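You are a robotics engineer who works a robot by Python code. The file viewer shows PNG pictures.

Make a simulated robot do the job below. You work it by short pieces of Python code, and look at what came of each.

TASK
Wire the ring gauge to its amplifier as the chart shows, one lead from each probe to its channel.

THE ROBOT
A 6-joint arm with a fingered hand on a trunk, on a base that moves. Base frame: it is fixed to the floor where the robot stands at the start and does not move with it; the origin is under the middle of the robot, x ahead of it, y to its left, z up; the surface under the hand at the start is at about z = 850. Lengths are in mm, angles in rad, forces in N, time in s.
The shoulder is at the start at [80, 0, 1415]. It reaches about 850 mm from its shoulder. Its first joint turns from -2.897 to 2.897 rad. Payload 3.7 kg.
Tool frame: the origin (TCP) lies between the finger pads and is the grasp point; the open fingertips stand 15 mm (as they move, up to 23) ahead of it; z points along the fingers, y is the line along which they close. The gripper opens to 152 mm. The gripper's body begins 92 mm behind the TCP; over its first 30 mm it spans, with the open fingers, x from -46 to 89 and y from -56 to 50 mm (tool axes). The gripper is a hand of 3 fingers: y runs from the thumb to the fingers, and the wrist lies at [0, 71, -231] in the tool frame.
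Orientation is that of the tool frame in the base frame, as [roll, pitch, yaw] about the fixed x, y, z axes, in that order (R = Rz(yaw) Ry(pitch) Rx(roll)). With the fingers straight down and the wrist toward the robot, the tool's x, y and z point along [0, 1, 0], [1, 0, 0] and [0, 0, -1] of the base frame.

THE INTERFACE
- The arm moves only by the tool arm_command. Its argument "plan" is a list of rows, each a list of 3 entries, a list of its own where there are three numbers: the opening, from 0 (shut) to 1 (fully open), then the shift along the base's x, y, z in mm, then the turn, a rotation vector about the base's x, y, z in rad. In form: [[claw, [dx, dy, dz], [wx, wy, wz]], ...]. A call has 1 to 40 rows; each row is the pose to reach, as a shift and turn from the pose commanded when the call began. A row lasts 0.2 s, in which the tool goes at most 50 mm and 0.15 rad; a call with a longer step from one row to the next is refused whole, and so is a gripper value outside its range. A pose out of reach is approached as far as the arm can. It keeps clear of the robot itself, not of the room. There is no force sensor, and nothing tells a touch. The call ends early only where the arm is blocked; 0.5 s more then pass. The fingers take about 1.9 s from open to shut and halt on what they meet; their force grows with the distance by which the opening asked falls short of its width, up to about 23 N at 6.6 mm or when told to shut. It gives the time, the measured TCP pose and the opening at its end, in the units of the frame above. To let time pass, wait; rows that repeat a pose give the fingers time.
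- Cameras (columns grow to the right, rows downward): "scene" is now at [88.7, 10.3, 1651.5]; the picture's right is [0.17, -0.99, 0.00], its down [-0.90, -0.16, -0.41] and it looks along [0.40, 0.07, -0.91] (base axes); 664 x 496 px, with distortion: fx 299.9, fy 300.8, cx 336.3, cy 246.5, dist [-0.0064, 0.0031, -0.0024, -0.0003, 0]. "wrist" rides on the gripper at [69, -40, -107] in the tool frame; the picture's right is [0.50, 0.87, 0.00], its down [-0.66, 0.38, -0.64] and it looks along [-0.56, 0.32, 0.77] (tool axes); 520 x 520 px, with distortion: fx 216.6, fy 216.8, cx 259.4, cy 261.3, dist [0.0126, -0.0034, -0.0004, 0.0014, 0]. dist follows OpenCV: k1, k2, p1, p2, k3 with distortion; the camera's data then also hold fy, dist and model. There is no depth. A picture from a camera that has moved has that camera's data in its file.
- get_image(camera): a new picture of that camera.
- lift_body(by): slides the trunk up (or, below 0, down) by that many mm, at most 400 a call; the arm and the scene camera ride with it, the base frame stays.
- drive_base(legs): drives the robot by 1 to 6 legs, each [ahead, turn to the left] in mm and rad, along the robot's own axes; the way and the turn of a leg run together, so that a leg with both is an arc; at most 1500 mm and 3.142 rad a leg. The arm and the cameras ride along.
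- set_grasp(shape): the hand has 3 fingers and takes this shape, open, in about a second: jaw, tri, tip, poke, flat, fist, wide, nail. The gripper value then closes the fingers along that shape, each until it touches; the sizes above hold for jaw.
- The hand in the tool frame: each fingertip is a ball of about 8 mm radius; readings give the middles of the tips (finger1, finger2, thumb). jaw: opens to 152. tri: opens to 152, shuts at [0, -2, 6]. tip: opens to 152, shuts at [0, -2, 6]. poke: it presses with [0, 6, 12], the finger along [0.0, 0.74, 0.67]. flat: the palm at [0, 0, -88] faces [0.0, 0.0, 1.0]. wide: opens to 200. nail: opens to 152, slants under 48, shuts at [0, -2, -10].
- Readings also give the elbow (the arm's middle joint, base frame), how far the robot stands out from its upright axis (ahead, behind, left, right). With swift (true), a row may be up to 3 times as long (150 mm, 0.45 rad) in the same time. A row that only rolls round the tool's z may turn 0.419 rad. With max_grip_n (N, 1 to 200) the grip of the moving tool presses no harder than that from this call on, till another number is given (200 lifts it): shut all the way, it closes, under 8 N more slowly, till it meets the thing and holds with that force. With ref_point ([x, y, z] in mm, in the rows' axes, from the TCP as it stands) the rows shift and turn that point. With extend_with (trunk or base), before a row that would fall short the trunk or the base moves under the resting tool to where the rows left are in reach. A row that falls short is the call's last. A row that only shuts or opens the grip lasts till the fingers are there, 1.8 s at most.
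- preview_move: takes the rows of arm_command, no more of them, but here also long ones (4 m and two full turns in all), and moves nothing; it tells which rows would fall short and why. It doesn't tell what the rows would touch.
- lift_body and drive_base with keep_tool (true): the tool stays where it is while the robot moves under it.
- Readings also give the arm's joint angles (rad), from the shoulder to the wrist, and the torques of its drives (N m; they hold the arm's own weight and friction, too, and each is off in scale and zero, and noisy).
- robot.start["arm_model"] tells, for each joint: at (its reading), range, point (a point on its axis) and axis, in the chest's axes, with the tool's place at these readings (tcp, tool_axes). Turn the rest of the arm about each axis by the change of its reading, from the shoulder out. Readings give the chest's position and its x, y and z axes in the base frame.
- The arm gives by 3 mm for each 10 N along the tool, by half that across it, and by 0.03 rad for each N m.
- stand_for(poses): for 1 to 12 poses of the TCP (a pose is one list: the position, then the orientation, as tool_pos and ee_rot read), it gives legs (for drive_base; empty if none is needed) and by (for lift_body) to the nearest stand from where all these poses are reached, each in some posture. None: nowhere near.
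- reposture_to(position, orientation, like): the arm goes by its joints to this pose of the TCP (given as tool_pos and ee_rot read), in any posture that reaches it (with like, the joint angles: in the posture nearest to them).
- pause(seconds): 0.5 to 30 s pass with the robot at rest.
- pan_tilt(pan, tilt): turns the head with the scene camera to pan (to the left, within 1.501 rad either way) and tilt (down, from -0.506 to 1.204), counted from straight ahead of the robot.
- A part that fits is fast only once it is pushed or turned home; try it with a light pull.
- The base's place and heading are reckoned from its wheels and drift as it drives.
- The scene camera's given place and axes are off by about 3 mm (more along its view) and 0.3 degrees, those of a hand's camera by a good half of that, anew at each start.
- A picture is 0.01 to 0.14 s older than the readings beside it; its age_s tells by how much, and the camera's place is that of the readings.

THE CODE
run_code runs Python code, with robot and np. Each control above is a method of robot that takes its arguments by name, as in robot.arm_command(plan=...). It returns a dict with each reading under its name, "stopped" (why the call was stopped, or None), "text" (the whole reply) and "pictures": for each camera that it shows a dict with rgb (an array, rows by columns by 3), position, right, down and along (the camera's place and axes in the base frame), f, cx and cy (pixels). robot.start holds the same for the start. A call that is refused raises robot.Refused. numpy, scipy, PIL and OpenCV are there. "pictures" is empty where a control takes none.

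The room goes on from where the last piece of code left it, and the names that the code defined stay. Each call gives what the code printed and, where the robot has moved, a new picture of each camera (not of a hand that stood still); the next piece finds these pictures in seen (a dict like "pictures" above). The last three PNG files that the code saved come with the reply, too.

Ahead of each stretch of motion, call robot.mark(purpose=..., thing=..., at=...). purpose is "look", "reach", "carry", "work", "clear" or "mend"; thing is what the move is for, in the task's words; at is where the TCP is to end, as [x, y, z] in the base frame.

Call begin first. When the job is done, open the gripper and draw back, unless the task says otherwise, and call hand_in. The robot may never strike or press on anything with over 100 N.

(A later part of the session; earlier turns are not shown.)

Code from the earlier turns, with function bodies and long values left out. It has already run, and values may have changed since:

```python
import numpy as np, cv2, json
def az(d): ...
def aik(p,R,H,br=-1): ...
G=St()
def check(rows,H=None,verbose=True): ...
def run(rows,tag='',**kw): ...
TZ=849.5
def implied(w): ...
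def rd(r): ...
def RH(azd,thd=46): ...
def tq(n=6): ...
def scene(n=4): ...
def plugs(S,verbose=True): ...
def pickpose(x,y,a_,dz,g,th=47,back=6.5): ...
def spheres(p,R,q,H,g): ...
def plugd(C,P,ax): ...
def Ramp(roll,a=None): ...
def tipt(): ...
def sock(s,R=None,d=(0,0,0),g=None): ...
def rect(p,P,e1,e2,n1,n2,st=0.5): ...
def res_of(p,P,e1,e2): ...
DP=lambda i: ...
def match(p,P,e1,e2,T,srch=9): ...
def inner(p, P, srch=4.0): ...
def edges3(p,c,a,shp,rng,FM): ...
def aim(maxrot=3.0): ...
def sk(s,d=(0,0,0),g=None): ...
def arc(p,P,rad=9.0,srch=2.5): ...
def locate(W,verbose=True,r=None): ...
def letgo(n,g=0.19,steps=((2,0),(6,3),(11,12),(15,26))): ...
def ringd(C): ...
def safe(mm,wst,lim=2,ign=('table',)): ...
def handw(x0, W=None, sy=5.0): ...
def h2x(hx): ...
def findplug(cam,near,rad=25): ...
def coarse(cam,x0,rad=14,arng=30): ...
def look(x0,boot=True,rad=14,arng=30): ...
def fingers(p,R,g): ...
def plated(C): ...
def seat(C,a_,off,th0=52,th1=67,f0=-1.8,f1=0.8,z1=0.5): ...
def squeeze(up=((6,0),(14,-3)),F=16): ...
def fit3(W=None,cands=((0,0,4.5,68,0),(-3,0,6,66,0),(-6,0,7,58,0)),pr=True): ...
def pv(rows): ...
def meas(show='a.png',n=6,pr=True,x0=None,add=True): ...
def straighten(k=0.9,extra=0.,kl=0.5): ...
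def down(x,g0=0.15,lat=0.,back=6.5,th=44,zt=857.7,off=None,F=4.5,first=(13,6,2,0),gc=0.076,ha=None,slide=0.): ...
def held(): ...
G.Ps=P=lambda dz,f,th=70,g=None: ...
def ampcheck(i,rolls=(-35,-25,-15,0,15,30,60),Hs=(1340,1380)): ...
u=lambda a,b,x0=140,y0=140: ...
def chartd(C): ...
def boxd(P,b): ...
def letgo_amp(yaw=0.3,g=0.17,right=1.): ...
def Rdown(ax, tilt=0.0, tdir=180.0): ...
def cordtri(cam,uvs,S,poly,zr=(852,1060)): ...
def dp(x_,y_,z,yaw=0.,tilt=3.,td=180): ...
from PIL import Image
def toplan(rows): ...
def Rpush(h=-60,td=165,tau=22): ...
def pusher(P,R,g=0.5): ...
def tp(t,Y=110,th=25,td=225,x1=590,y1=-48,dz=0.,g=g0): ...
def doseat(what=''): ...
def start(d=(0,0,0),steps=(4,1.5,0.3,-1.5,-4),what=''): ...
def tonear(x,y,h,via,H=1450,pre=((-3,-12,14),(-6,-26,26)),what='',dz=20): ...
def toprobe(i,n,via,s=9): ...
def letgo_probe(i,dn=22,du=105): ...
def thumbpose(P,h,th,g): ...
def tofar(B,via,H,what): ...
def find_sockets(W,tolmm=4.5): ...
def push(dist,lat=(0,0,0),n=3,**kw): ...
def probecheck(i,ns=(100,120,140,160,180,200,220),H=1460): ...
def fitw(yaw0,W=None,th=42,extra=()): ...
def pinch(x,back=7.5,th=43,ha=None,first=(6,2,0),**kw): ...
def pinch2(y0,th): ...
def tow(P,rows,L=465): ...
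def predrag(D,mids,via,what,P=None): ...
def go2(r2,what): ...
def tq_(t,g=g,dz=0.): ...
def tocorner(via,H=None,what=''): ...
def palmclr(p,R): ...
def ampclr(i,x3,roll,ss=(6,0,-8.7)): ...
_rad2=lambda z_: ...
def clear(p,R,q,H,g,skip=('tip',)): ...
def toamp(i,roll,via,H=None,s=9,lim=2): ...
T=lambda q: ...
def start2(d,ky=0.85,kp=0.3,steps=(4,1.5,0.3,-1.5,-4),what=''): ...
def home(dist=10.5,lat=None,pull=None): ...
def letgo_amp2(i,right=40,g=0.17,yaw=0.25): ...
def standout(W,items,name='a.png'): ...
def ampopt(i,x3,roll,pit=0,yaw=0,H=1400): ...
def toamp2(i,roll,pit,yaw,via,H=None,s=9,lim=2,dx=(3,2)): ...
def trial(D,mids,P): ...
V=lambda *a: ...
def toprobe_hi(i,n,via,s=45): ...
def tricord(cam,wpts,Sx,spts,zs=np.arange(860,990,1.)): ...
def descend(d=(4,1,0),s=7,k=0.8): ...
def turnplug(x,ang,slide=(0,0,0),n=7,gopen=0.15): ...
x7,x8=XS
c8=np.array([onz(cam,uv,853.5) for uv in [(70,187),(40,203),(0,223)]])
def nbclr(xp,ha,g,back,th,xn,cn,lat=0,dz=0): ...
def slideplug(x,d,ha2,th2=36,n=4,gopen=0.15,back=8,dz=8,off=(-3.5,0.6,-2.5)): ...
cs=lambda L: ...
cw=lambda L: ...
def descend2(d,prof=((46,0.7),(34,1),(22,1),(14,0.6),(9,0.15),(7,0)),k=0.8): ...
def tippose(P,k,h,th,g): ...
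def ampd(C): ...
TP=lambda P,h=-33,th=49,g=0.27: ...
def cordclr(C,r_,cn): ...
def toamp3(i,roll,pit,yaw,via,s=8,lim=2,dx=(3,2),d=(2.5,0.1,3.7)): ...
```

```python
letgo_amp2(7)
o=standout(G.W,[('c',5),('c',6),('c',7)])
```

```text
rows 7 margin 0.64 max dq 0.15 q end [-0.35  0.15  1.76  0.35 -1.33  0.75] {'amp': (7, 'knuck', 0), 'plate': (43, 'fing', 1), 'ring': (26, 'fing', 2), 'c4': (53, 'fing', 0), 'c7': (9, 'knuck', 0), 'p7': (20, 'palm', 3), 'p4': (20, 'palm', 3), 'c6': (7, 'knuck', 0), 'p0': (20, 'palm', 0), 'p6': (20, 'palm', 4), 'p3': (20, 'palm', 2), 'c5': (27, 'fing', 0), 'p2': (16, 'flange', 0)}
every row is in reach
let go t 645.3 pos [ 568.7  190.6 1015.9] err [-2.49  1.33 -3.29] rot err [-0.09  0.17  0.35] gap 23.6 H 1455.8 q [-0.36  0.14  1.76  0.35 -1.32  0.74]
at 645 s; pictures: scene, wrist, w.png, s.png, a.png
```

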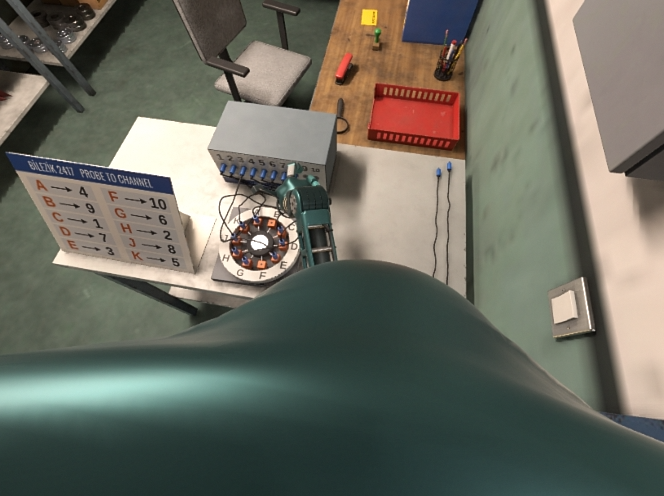

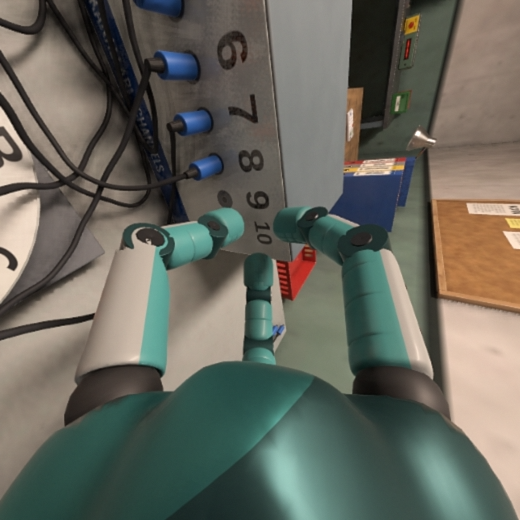

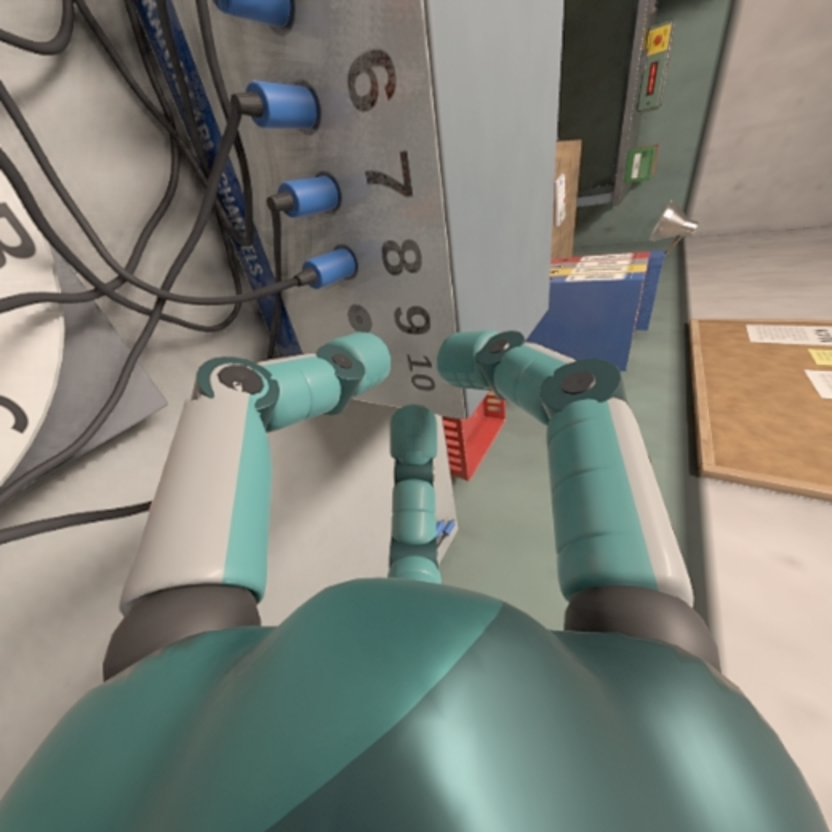

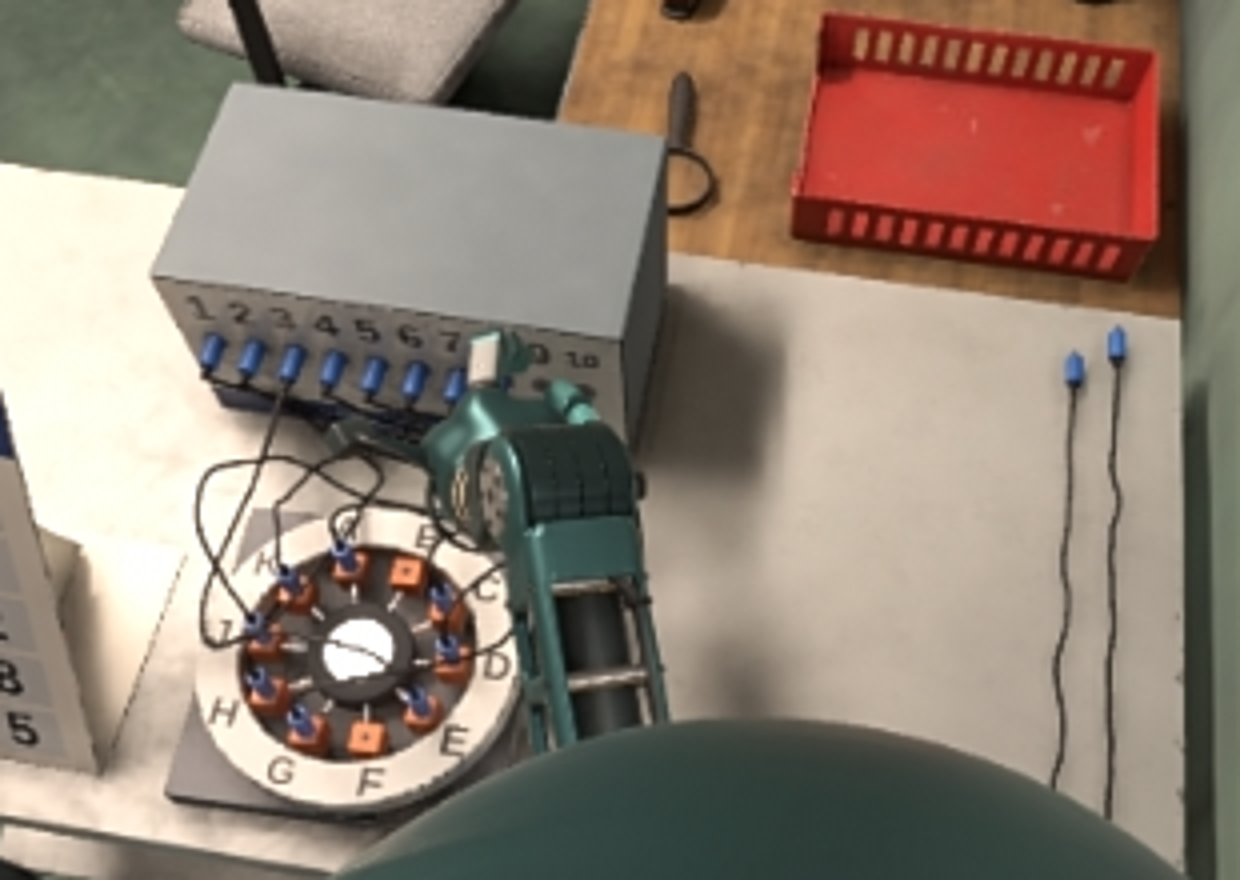

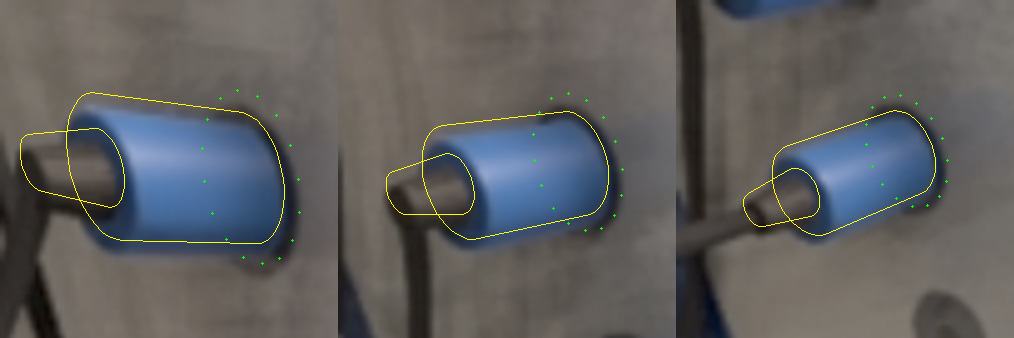

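```python
print(x7,x8)
for ha in (184,190,196,200):
    for g in (0.15,0.125):
        B=pickpose(x7[0],x7[1],ha,0,g,th=42,back=8); q,m=aik(B[0],B[1],G.H)
        print(ha,g,[float(v) for v in nbclr(x7,ha,g,8,42,x8,c8)],'m %.2f'%m,{k:v for k,v in clear(B[0],B[1],q,G.H,g).items() if k=='wall'})
def rakeclr(P,h,th,g,others):
    B=tippose(P,2,h,th,g); q,m=aik(B[0],B[1],G.H); C,r_=fingers(B[0],B[1],g); o=[]
    for xn in others:
        P0=np.array([xn[0],xn[1],857.5])+az(xn[2])*21; o.append(round(float((plugd(C,P0,-az(xn[2]))-r_).min()),1)); P0=np.array([xn[0],xn[1],857.5])+az(xn[2])*13; o[-1]=min(o[-1],round(float((plugd(C,P0,-az(xn[2]))-r_).min()),1))
    return 'm %.2f'%m,o,'table %.1f'%(C[:,2]-r_-TZ).min(),{k:v for k,v in clear(B[0],B[1],q,G.H,g).items() if k=='wall'},B[0].round()
for h in (182,190):
  for th in (28,36,42):
    for g in (0.2,0.3,0.45):
        print(h,th,g,rakeclr((311,-239.5,862),h,th,g,[x7,x8]))
```

```text
[ 308.8  -223.19  180.67] [ 341.3  -259.17  180.7 ]
184 0.15 [-8.8, 10.8, 2.3, 1.2] m 0.32 {'wall': (15, 'cam')}
184 0.125 [-7.3, 11.5, 0.5, -0.4] m 0.32 {'wall': (15, 'cam')}
190 0.15 [-6.3, 10.0, 3.0, 0.1] m 0.24 {'wall': (21, 'cam')}
190 0.125 [-4.8, 10.9, 1.2, -1.5] m 0.24 {'wall': (21, 'cam')}
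196 0.15 [-3.3, 10.8, 3.6, -1.3] m 0.16 {'wall': (28, 'cam')}
196 0.125 [-1.9, 12.0, 1.8, -2.7] m 0.16 {'wall': (28, 'cam')}
200 0.15 [-1.2, 12.0, 3.9, -2.1] m 0.11 {'wall': (33, 'cam')}
200 0.125 [0.2, 13.2, 2.0, -3.6] m 0.11 {'wall': (33, 'cam')}
182 28 0.2 ('m 0.29', [1.7, -2.4], 'table 2.7', {'wall': (15, 'cam')}, array([ 303., -219.,  873.]))
182 28 0.3 ('m 0.29', [1.8, -0.9], 'table 2.7', {'wall': (22, 'cam')}, array([ 299., -213.,  875.]))
182 28 0.45 ('m 0.30', [1.8, 1.7], 'table 2.7', {'wall': (32, 'cam')}, array([ 294., -203.,  877.]))
182 36 0.2 ('m 0.30', [1.7, -4.1], 'table 2.7', {'wall': (16, 'cam')}, array([ 304., -219.,  874.]))
182 36 0.3 ('m 0.30', [1.8, -2.4], 'table 2.7', {'wall': (22, 'cam')}, array([ 301., -213.,  876.]))
182 36 0.45 ('m 0.30', [1.8, 0.7], 'table 2.7', {'wall': (32, 'cam')}, array([ 296., -203.,  879.]))
182 42 0.2 ('m 0.31', [1.7, -5.3], 'table 2.7', {'wall': (16, 'cam')}, array([ 306., -219.,  874.]))
182 42 0.3 ('m 0.31', [1.8, -3.6], 'table 2.7', {'wall': (23, 'cam')}, array([ 302., -213.,  877.]))
182 42 0.45 ('m 0.31', [1.8, -0.2], 'table 2.7', {'wall': (33, 'cam')}, array([ 298., -203.,  881.]))
190 28 0.2 ('m 0.16', [1.7, -1.3], 'table 2.7', {'wall': (17, 'cam')}, array([ 300., -221.,  873.]))
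190 28 0.3 ('m 0.17', [1.7, 0.1], 'table 2.7', {'wall': (23, 'cam')}, array([ 295., -215.,  875.]))
190 28 0.45 ('m 0.17', [1.8, 2.5], 'table 2.7', {'wall': (32, 'cam')}, array([ 289., -206.,  877.]))
190 36 0.2 ('m 0.19', [1.7, -2.8], 'table 2.7', {'wall': (21, 'cam')}, array([ 302., -220.,  874.]))
190 36 0.3 ('m 0.19', [1.7, -1.1], 'table 2.7', {'wall': (27, 'cam')}, array([ 297., -214.,  876.]))
190 36 0.45 ('m 0.19', [1.8, 2.0], 'table 2.7', {'wall': (36, 'cam')}, array([ 291., -205.,  879.]))
190 42 0.2 ('m 0.21', [1.7, -3.9], 'table 2.7', {'wall': (23, 'cam')}, array([ 303., -220.,  874.]))
190 42 0.3 ('m 0.20', [1.7, -2.1], 'table 2.7', {'wall': (29, 'cam')}, array([ 299., -214.,  877.]))
190 42 0.45 ('m 0.20', [1.8, 1.2], 'table 2.7', {'wall': (38, 'cam')}, array([ 293., -205.,  881.]))
at 645 s; pictures: none, as the robot has not moved
```

```python
offn=V(-3.7,0.7,-2.3); TPn=lambda P,h,th,g:(lambda B:(B[0]-offn,B[1],B[2]))(tippose(P,2,h,th,g))
B=TPn((311,-241,880),188,33,0.45)
tofar(B,[(500,95,1070),(375,-110,1000),B[0]+[8,10,45]],G.H,'plug of the lead for probe B')
x,im=look(x7,rad=10,arng=20); Image.fromarray(im).save('a.png'); pt,Rt=implied(G.W); print([(pt+Rt@np.array(t)).round(1) for t in G.r['fingertips']])
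```

```text
rows 25 margin 0.17 max dq 0.21 q end [ 0.41  0.09  1.59 -0.59 -1.49 -2.83] {'amp': (52, 'knuck', 0), 'wall': (29, 'cam', 22), 'table': (27, 'knuck', 24), 'p4': (20, 'palm', 0)}
rows 1 margin 0.17 max dq 0.00 q end [ 0.41  0.09  1.59 -0.59 -1.49 -2.83] {'wall': (32, 'cam', 0), 'table': (27, 'knuck', 0)}
every row is in reach
over t 650.6 pos [ 291.5 -206.3  894.3] err [-3.46  0.68 -4.71] rot err [0.21 0.34 0.25] gap 66.5 H 1455.8 q [ 0.42  0.08  1.58 -0.58 -1.48 -2.84]
   tips [[41.7, 0.2, 7.0], [-20.4, 36.3, 6.1], [-22.0, -36.1, 5.9]] pinch 72.5 gap 66.5 tq [1.45, 7.09, 2.15, 4.37, -0.42, 0.3, 0.08]
  coarse [ 309.74 -222.15  180.11] lying [ 309.43 -221.75  180.93] res 0.27 n 89 implied-cmd [-2.9   1.71 -3.22]
[array([ 253.8, -210.7,  912.8]), array([ 300.4, -167.3,  879.7]), array([ 312.3, -238.8,  878.6])]
at 651 s; pictures: scene, wrist, a.png
```

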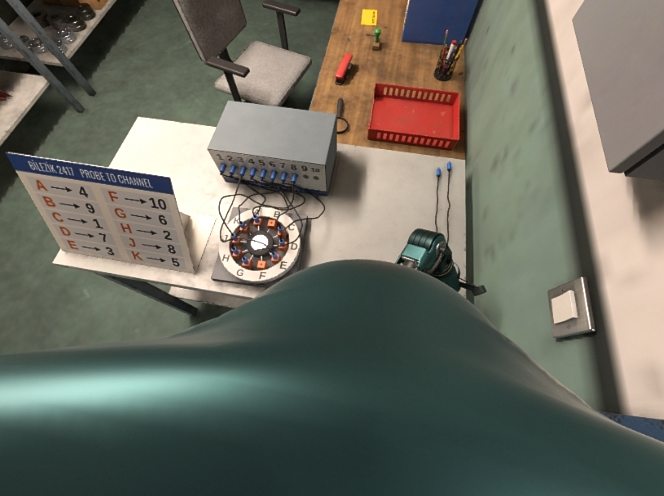

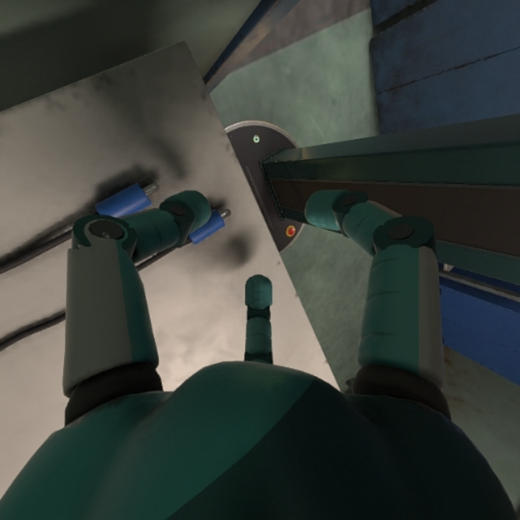

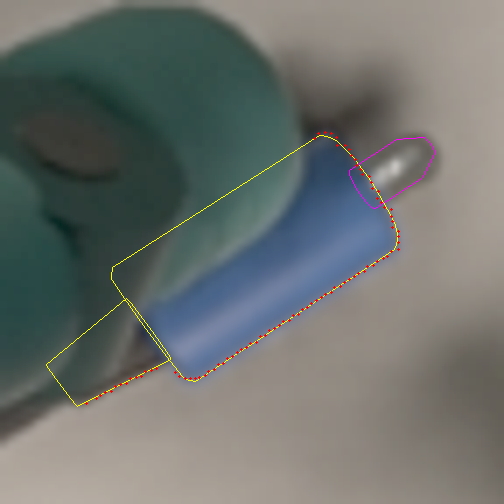

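```python
offn=V(-2.6,2.4,-3.0)
xn=[309.5,-187,181]; Bh=pickpose(xn[0],xn[1],183,9,0.17,th=41,back=7); Bh=(Bh[0]-offn,Bh[1],Bh[2])
rows=[TPn((312.5,-239,870),188,33,0.45),TPn((312.5,-237.5,863),188,33,0.45),TPn((312.5,-230,862),187,34,0.43),TPn((312.5,-220,862),186,35.5,0.37),TPn((312.7,-210,862),185,37,0.31),TPn((313,-203.5,862),184,38.5,0.25),TPn((313.5,-202.5,863),183.5,40,0.2),Bh]
real=[(k[0]+offn,k[1],k[2]) for k in rows]; mm,dq,wst=check(real); safe(mm,wst,lim=2)
robot.mark(purpose='work',thing='roll the loose plug clear of its neighbour',at=[float(v) for v in Bh[0]]); r=run(rows,'roll'); rd(r)
x,im=look(xn,rad=16,arng=30); Image.fromarray(im).save('a.png')
```

```text
rows 8 margin 0.20 max dq 0.06 q end [ 0.32  0.25  1.23 -0.66 -1.53 -2.64] {'wall': (34, 'cam', 0), 'table': (6, 'knuck', 4)}
roll t 652.7 pos [ 314.1 -188.9  877.7] err [-2.71  0.25 -2.13] rot err [0.24 0.26 0.28] gap 30.3 H 1455.7 q [ 0.33  0.25  1.24 -0.66 -1.54 -2.66]
   tips [[22.1, -0.1, 4.7], [-11.5, 19.5, 4.8], [-10.9, -18.7, 5.6]] pinch 38.2 gap 30.3 tq [1.16, 8.34, 1.91, 3.7, -0.54, -0.04, 0.08]
  coarse [ 310.99 -191.79  176.19] lying [ 310.66 -191.98  174.83] res 0.36 n 58 implied-cmd [-3.07  1.13 -0.65]
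at 653 s; pictures: scene, wrist, a.png
```

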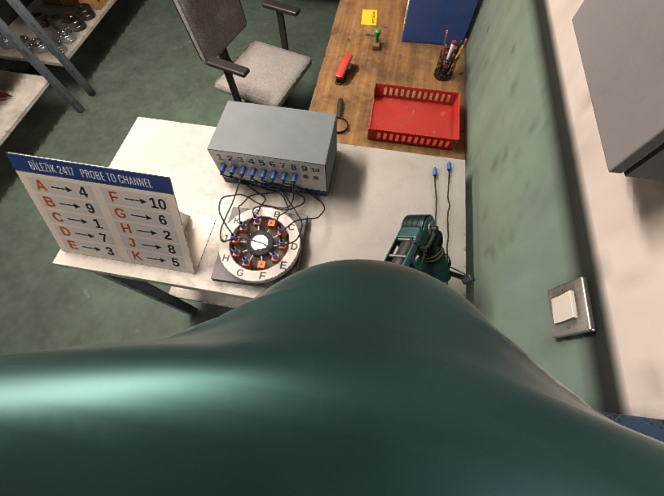

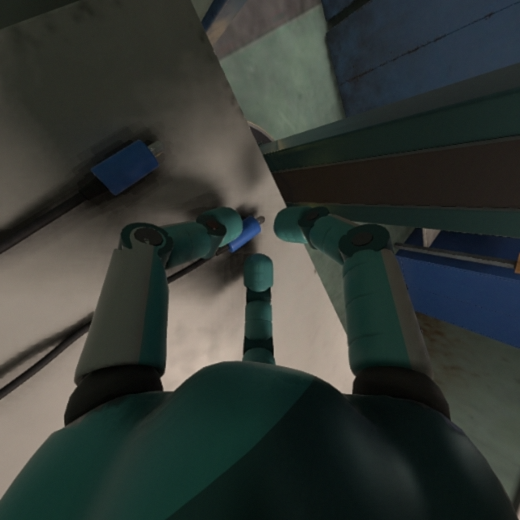

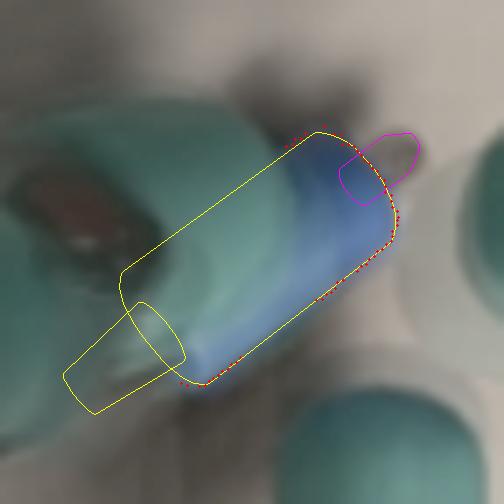

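```python
x,im=look(x,rad=6,arng=12); Image.fromarray(im).save('a.png')
```

```text
coarse [ 310.75 -191.43  176.17] lying [ 310.53 -191.65  173.86] res 0.27 n 93 implied-cmd [-3.16  1.12 -0.56]
at 653 s; pictures: a.png
```

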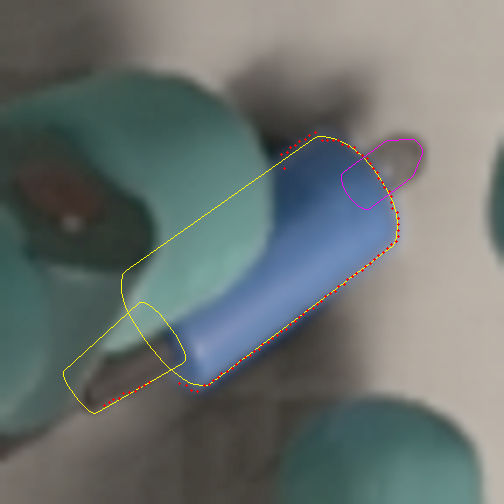

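```python
robot.mark(purpose='reach',thing='plug of the lead for probe B',at=[317.,-192.,868.])
pinch(x,back=7.7,th=42,ha=176,first=(7,4,2,0))
```

```text
pinch t 655.6 pos [ 316.2 -195.7  868.4] err [-3.43 -2.23 -0.68] rot err [-0.12 -0.02  0.48] gap 17.1 H 1455.1 q [ 0.36  0.33  1.06 -0.66 -1.53 -2.54]
   tips [[10.4, -0.4, 3.5], [-8.0, 14.2, 4.4], [-6.5, -12.1, 5.0]] pinch 26.3 gap 17.1 tq [0.41, 7.52, 2.12, 2.44, 0.74, 0.23, 0.38]
  x3 [-10.22   0.77  10.67  38.51   0.91] res 0.26 n 22/30 tipdist [14.85 13.67 13.23] delta -2.9 back 9.1 pin [14.95  1.28 26.03]
lift t 656.6 pos [ 316.6 -193.3  883.7] err [-3.03  0.17 -2.38] rot err [ 0.24 -0.05  0.33] gap 15.7 H 1455.1 q [ 0.36  0.31  1.15 -0.66 -1.58 -2.59]
   tips [[11.7, -0.4, 4.5], [-8.7, 13.8, 6.3], [-6.9, -13.2, 5.6]] pinch 27.1 gap 15.7 tq [0.28, 8.79, 2.5, 3.36, -0.55, -0.19, 0.07]
  x3 [-11.54   0.36  11.97  40.53  -0.09] res 0.22 n 39/42 tipdist [16.24 13.53 13.95] delta -2.5 back 9.2 pin [13.9   0.3  27.75]
at 657 s; pictures: scene, wrist, a.png
```

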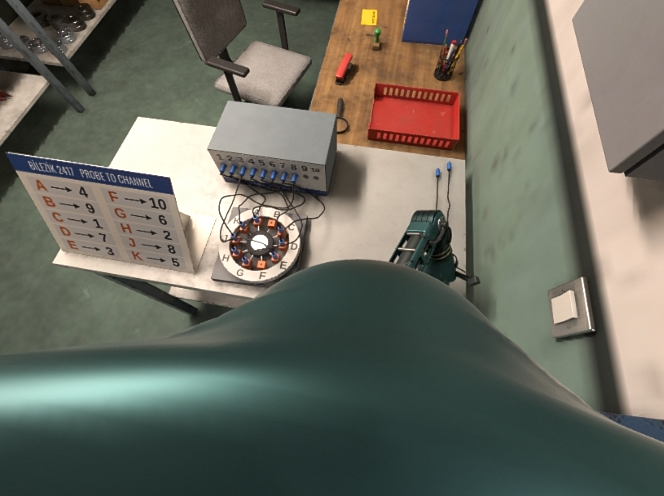

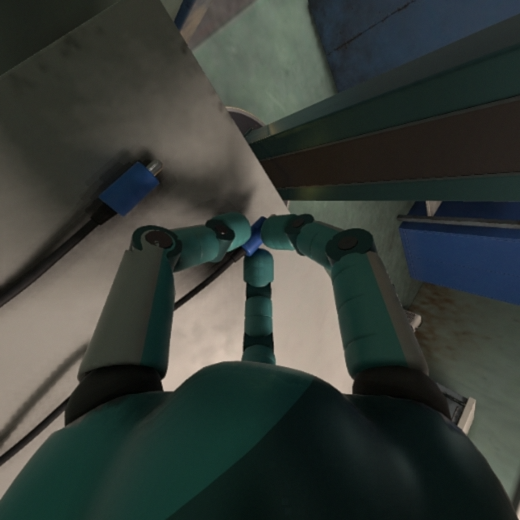

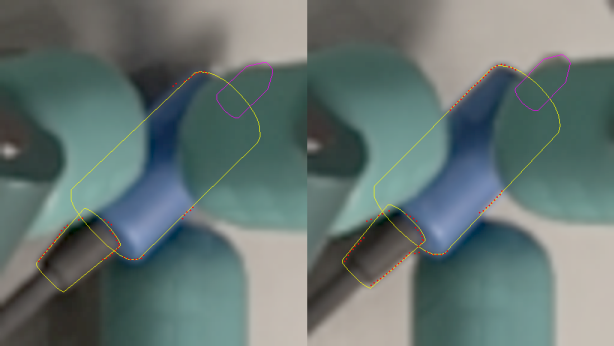

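```python
D=(V(118,-166,936),RH(171,38),G.g)
mids=[(V(272,-184,912),RH(175,41),G.g),(V(195,-173,930),RH(173,39),G.g)]
r1=trial(D,mids,(785,-220))
r2=predrag(D,mids,via=[(280,-125,1005),(465,-35,1055),(590,95,1052)],what='lead for probe B',P=(785,-220))
```

```text
[0.37, 0.3, 0.26, 0.23, 0.19, 0.15, 0.12, 0.1]
rows 8 margin 0.10 max dq 0.20 q end [ 0.66 -0.28  2.07 -0.64 -1.67 -2.9 ] {'wall': (40, 'cam', 0), 'table': (29, 'knuck', 0)}
(array([ 575., -204.]), -5)
rows 8 margin 0.10 max dq 0.20 q end [ 0.66 -0.28  2.07 -0.64 -1.67 -2.9 ] {'wall': (40, 'cam', 0), 'table': (29, 'knuck', 0)}
rows 24 margin 0.13 max dq 0.18 q end [ 0.03  0.52  1.3   0.79 -1.82  0.24] {'amp': (18, 'knuck', 23)}
every row is in reach
expect (array([ 575., -204.]), -5)
draw t 658.8 pos [ 115.  -165.4  933. ] err [-3.   0.6 -3. ] rot err [0.06 0.01 0.21] gap 15.9 H 1455.1 q [ 0.66 -0.29  2.07 -0.64 -1.66 -2.9 ]
  px [448.7 165.3] at 817 -255 az -2
  px [222.2 167.5] at 677 508 az 5
  px [232.2 169. ] at 677 472 az 8
  px [242.2 170.2] at 678 437 az 2
  px [252.4 171.8] at 677 401 az 4
  px [262.9 173.5] at 677 364 az 6
  px [273.  174.8] at 677 329 az 3
  px [283.2 176.4] at 677 293 az -1
  px [293.6 177.7] at 677 257 az 7
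  px [429.9 225.8] at 571 -202 az -4
  px [244.9 259.7] at 365 333 az 24
  x3 [-12.15   0.34  12.37  34.2   -1.18] res 0.31 n 53/28 tipdist [14.63 13.61 13.85] delta -2.5 back 8.8 pin [15.86 -0.36 25.04]
at 659 s; pictures: scene, wrist, s.png, b.png
```

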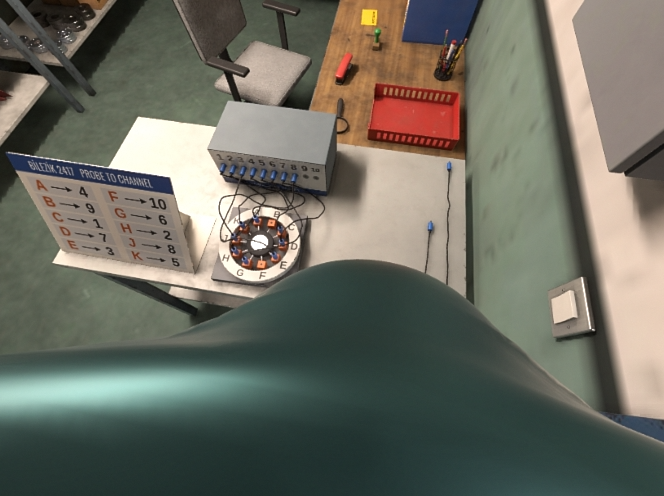

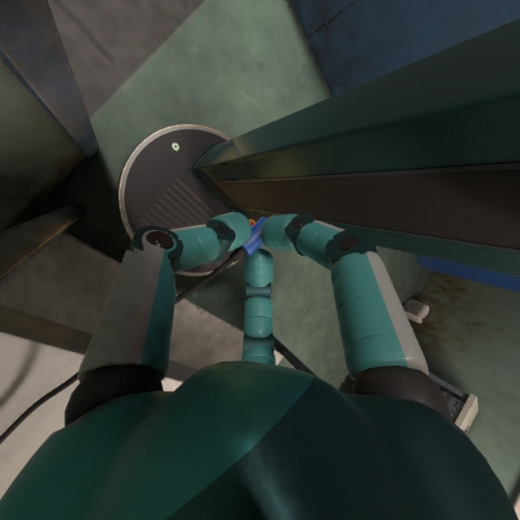

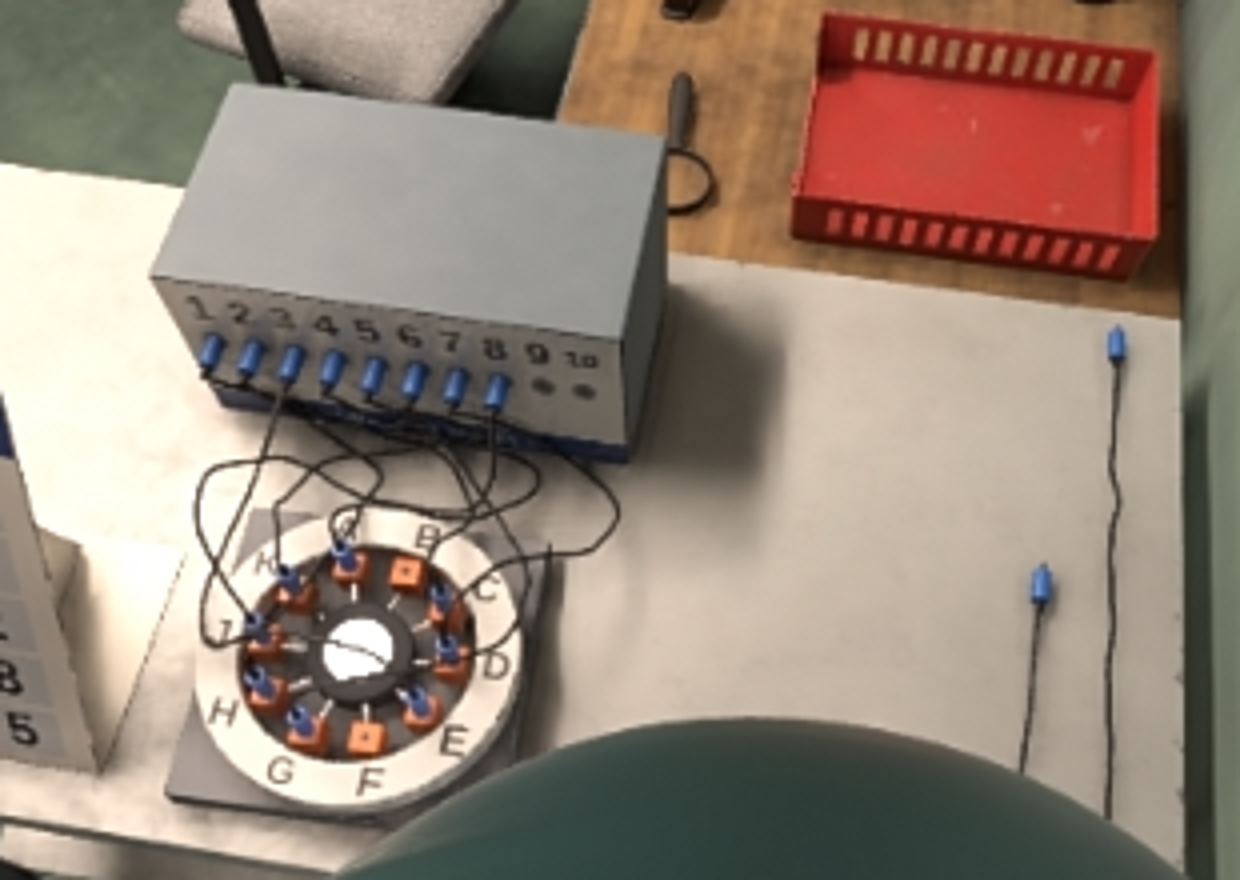

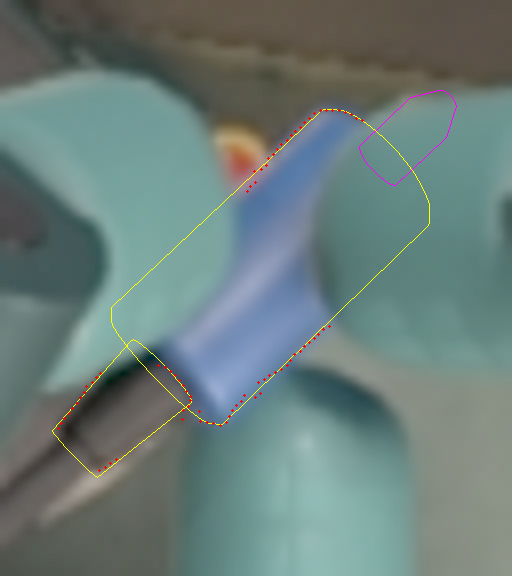

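```python
try: go2(r2,'plug of the lead for probe B')
except RuntimeError as ex: print(ex)
```

```text
to corner t 664.1 pos [ 622.1  134.3 1037.2] err [-3.92  0.61 -1.69] rot err [-0.24 -0.02 -0.07] gap 14.4 H 1455.1 q [ 0.03  0.51  1.32  0.78 -1.82  0.25]
   tips [[10.6, 0.2, 3.6], [-8.7, 13.8, 6.3], [-6.8, -12.7, 5.9]] pinch 26.6 gap 14.4 tq [0.33, 10.88, 1.86, 4.57, 1.09, 0.36, 0.09]
  x3 [-13.91   0.54  14.19  34.46   1.19] res 0.22 n 48/36 tipdist [15.88 13.42 14.  ] delta -3.4 back 9.0 pin [15.51  1.28 26.19]
[-5.42 -0.12 -2.73]
at 664 s; pictures: scene, wrist, b.png
```

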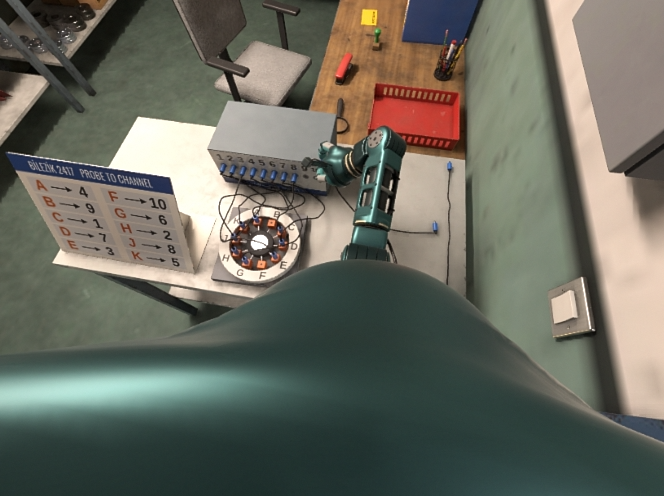

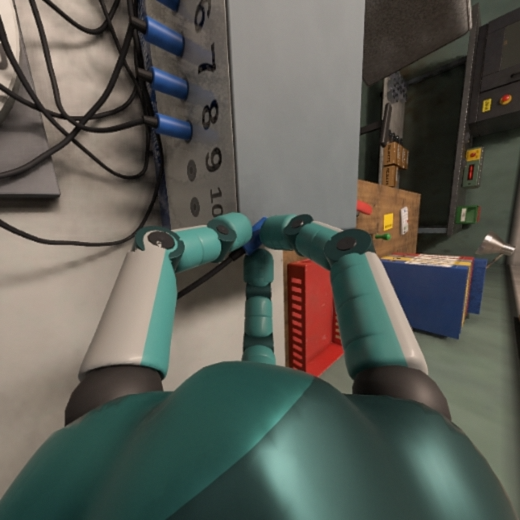

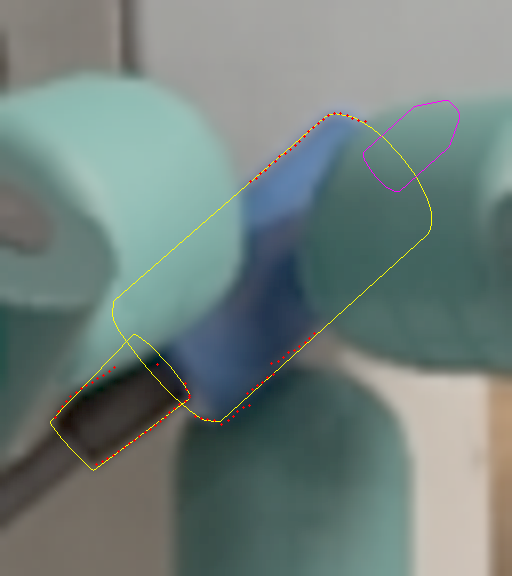

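```python
OFFS=np.array([-3.9,0.0,-1.0]); doseat('plug of the lead for probe B')
a0=G.a; tp0=tipt()
for H in (G.H,1420): probecheck(1,(20,30,40,50,150,160,170,180,260,270,280,290,300),H)
S=scene(); plugs(S); Spre=S
```

```text
touch t 665.0 pos [ 624.1  135.2 1029.9] err [-3.14  1.09 -0.08] rot err [-0.08 -0.32 -0.01] gap 14.4 H 1455.7 q [ 0.04  0.5   1.28  0.79 -1.78  0.2 ]
press t 666.3 pos [ 622.7  134.1 1018. ] err [-4.43  0.08 -1.99] rot err [ 0.02 -0.36  0.35] gap 14.1 H 1455.6 q [ 0.1   0.41  1.21  0.96 -1.58 -0.11]
   tips [[16.2, -0.3, 6.5], [-8.0, 12.7, 5.7], [-8.1, -13.6, 6.1]] pinch 26.3 gap 14.1 tq [0.95, 9.42, 1.41, 3.16, 1.09, 0.24, 0.16]
  x3 [ 1.1   0.14  7.04 67.56 -9.3 ] res 0.30 n 79/52 tipdist [13.82 14.44 16.46] pin tip [11.85 -4.48 32.03] 
squeeze t 668.0 pos [ 621.3  132.8 1031.8] err [-3.54  0.71 -2.89] rot err [-0.07 -0.13  0.27] gap 13.7 H 1455.1 q [ 0.1   0.4   1.28  0.96 -1.62 -0.06]
   tips [[14.3, -0.9, 6.4], [-6.2, 10.1, 4.0], [-6.4, -11.4, 5.2]] pinch 21.6 gap 13.7 tq [1.25, 10.58, 2.05, 3.88, 1.44, 0.23, 0.0]
  x3 [ 2.   -0.5   5.04 73.23 -5.92] res 0.25 n 55/51 tipdist [11.65 12.45 13.66] pin tip [ 9.62 -3.24 31.28] 
B 20 m -0.54 / -0.12 None  g0.00 nb 10.0 g0.19 nb 6.0 {'ring': (12, 'knuck')}
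B 30 m -0.61 / -0.19 None  g0.00 nb 13.1 g0.19 nb 10.3 {'ring': (12, 'knuck')}
B 40 m -0.65 / -0.24 None  g0.00 nb 16.0 g0.19 nb 14.9 {'ring': (12, 'knuck')}
B 50 m -0.67 / -0.26 None  g0.00 nb 10.2 g0.19 nb 11.3 {'ring': (12, 'knuck')}
B 150 m 0.18 / -0.11 [-0.72 -1.83 -0.7 ]  g0.00 nb 6.5 g0.19 nb 6.0 {'ring': (12, 'knuck')}
B 160 m 0.24 / -0.02 [-0.77 -1.77 -0.89]  g0.00 nb 11.4 g0.19 nb 11.9 {'ring': (12, 'knuck')}
B 170 m 0.33 / 0.08 [-0.8  -1.68 -1.06]  g0.00 nb 13.0 g0.19 nb 11.9 {'ring': (12, 'knuck')}
B 180 m 0.43 / 0.18 [-0.8  -1.57 -1.22]  g0.00 nb 9.2 g0.19 nb 7.0 {'ring': (12, 'knuck')}
B 260 m 0.04 / 0.10 [ 0.18 -0.92 -2.96]  g0.00 nb 2.4 g0.19 nb 1.2 {'ring': (12, 'knuck')}
B 270 m -0.06 / -0.09 [ 0.36 -0.96  3.06]  g0.00 nb 8.3 g0.19 nb 7.7 {'ring': (12, 'knuck')}
B 280 m 0.17 / -0.00 [ 0.51 -1.02  2.83]  g0.00 nb 13.7 g0.19 nb 13.5 {'ring': (12, 'knuck')}
B 290 m 0.38 / 0.17 [ 0.63 -1.09  2.62]  g0.00 nb 14.5 g0.19 nb 12.7 {'amp': (24, 'cam'), 'ring': (12, 'knuck')}
B 300 m 0.58 / 0.34 [ 0.71 -1.17  2.43]  g0.00 nb 10.3 g0.19 nb 7.4 {'amp': (19, 'cam'), 'ring': (12, 'knuck')}
B 20 m -0.38 / -0.00 None  g0.00 nb 10.0 g0.19 nb 6.0 {'ring': (12, 'knuck')}
B 30 m -0.45 / -0.08 None  g0.00 nb 13.1 g0.19 nb 10.3 {'ring': (12, 'knuck')}
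B 40 m -0.49 / -0.12 None  g0.00 nb 16.0 g0.19 nb 14.9 {'ring': (12, 'knuck')}
B 50 m -0.51 / -0.15 None  g0.00 nb 10.2 g0.19 nb 11.3 {'ring': (12, 'knuck')}
B 150 m 0.06 / -0.18 [-0.75 -1.95 -0.82]  g0.00 nb 6.5 g0.19 nb 6.0 {'ring': (12, 'knuck')}
B 160 m 0.14 / -0.09 [-0.8  -1.87 -0.99]  g0.00 nb 11.4 g0.19 nb 11.9 {'ring': (12, 'knuck')}
B 170 m 0.23 / 0.01 [-0.81 -1.77 -1.16]  g0.00 nb 13.0 g0.19 nb 11.9 {'ring': (12, 'knuck')}
B 180 m 0.34 / 0.11 [-0.81 -1.67 -1.31]  g0.00 nb 9.2 g0.19 nb 7.0 {'ring': (12, 'knuck')}
B 260 m 0.07 / 0.12 [ 0.17 -1.05 -2.94]  g0.00 nb 2.4 g0.19 nb 1.2 {'ring': (12, 'knuck')}
B 270 m -0.11 / -0.05 [ 0.33 -1.08  3.11]  g0.00 nb 8.3 g0.19 nb 7.7 {'ring': (12, 'knuck')}
B 280 m 0.10 / -0.05 [ 0.48 -1.13  2.9 ]  g0.00 nb 13.7 g0.19 nb 13.5 {'ring': (12, 'knuck')}
B 290 m 0.30 / 0.11 [ 0.59 -1.2   2.7 ]  g0.00 nb 14.5 g0.19 nb 12.7 {'amp': (24, 'cam'), 'ring': (12, 'knuck')}
B 300 m 0.48 / 0.27 [ 0.68 -1.28  2.52]  g0.00 nb 10.3 g0.19 nb 7.4 {'amp': (19, 'cam'), 'ring': (12, 'knuck')}
  px [448.9 165.3] at 817 -256 az -6
  px [222.3 167.3] at 678 508 az 7
  px [232.2 169. ] at 677 472 az 8
  px [242.3 170.4] at 677 436 az 5
  px [252.6 171.7] at 678 400 az 10
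  px [262.9 173.5] at 677 364 az 5
  px [273.  174.8] at 677 329 az 2
  px [283.3 176.4] at 676 293 az 2
  px [293.7 177.5] at 678 257 az 8
  px [434.4 226.1] at 573 -216 az 3
at 668 s; pictures: scene, wrist, a.png
```

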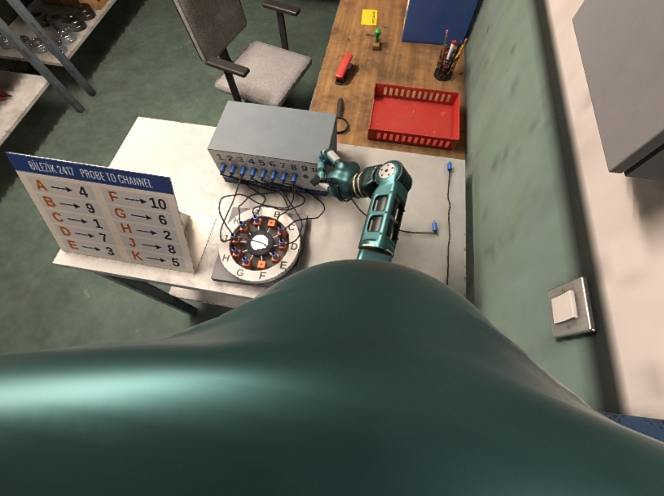

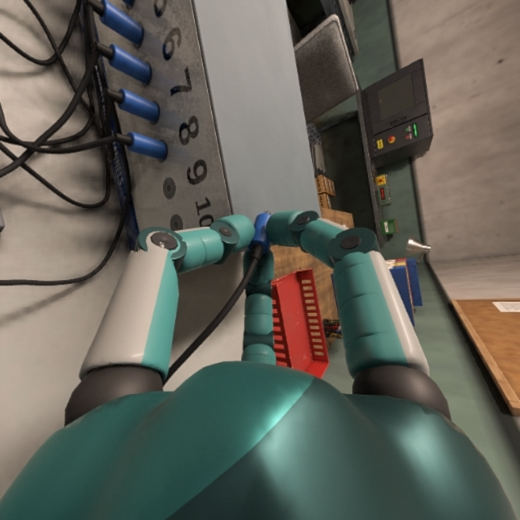

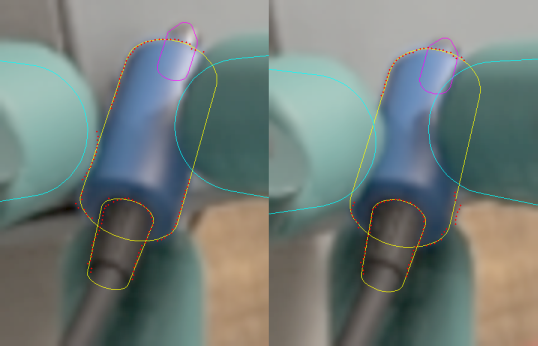

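```python
e=toprobe_hi(1,174,[(570,180,1052),(505,252,1032)],s=48)
```

```text
rows 20 margin 0.13 max dq 0.12 q end [-0.81  0.45  1.37 -0.83 -1.79 -1.28] {'amp': (16, 'knuck', 0), 'p0': (45, 'knuck', 19), 'p2': (41, 'knuck', 19)}
every row is in reach
to probe t 672.5 pos [476.4 276.2 973.2] err [-4.16  1.02 -4.25] rot err [-0.11  0.01  0.38] gap 13.1 H 1455.1 q [-0.82  0.44  1.37 -0.83 -1.78 -1.27]
   tips [[14.3, -0.9, 6.4], [-6.2, 10.1, 4.0], [-6.4, -11.4, 5.2]] pinch 21.6 gap 13.1 tq [0.36, 10.44, 2.44, 3.82, -0.57, 0.23, 0.3]
  x3 [ 1.85 -0.52  5.99 75.88 -4.09] res 0.19 n 51/52 tipdist [11.97 12.65 13.55] pin tip [ 8.53 -2.48 32.59] 
  locate d1 d2 d3 c8 arc 0 sd [0.43 0.36 0.37] res 0.4 tool-cmd [-4.51  0.38 -3.84]
  tip-socket [-3.03  1.09 43.3 ] axis off 3.2 deg [ 0.05  0.03 -1.  ]
  px [448.8 165.4] at 817 -255 az -3
  px [222.3 167.6] at 677 507 az 9
  px [232.2 169. ] at 677 472 az 8
  px [242.3 170.4] at 677 436 az 5
  px [252.7 171.7] at 678 400 az 9
  px [263.  173.2] at 678 364 az 3
  px [273.1 174.6] at 678 328 az 6
  px [283.2 176.2] at 677 293 az 2
  px [293.7 177.5] at 678 257 az 8
  px [385.6 224.1] at 554 -65 az 8
  px [273.8 255.3] at 393 252 az 54
at 673 s; pictures: scene, wrist, a.png, s.png, w.png
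```

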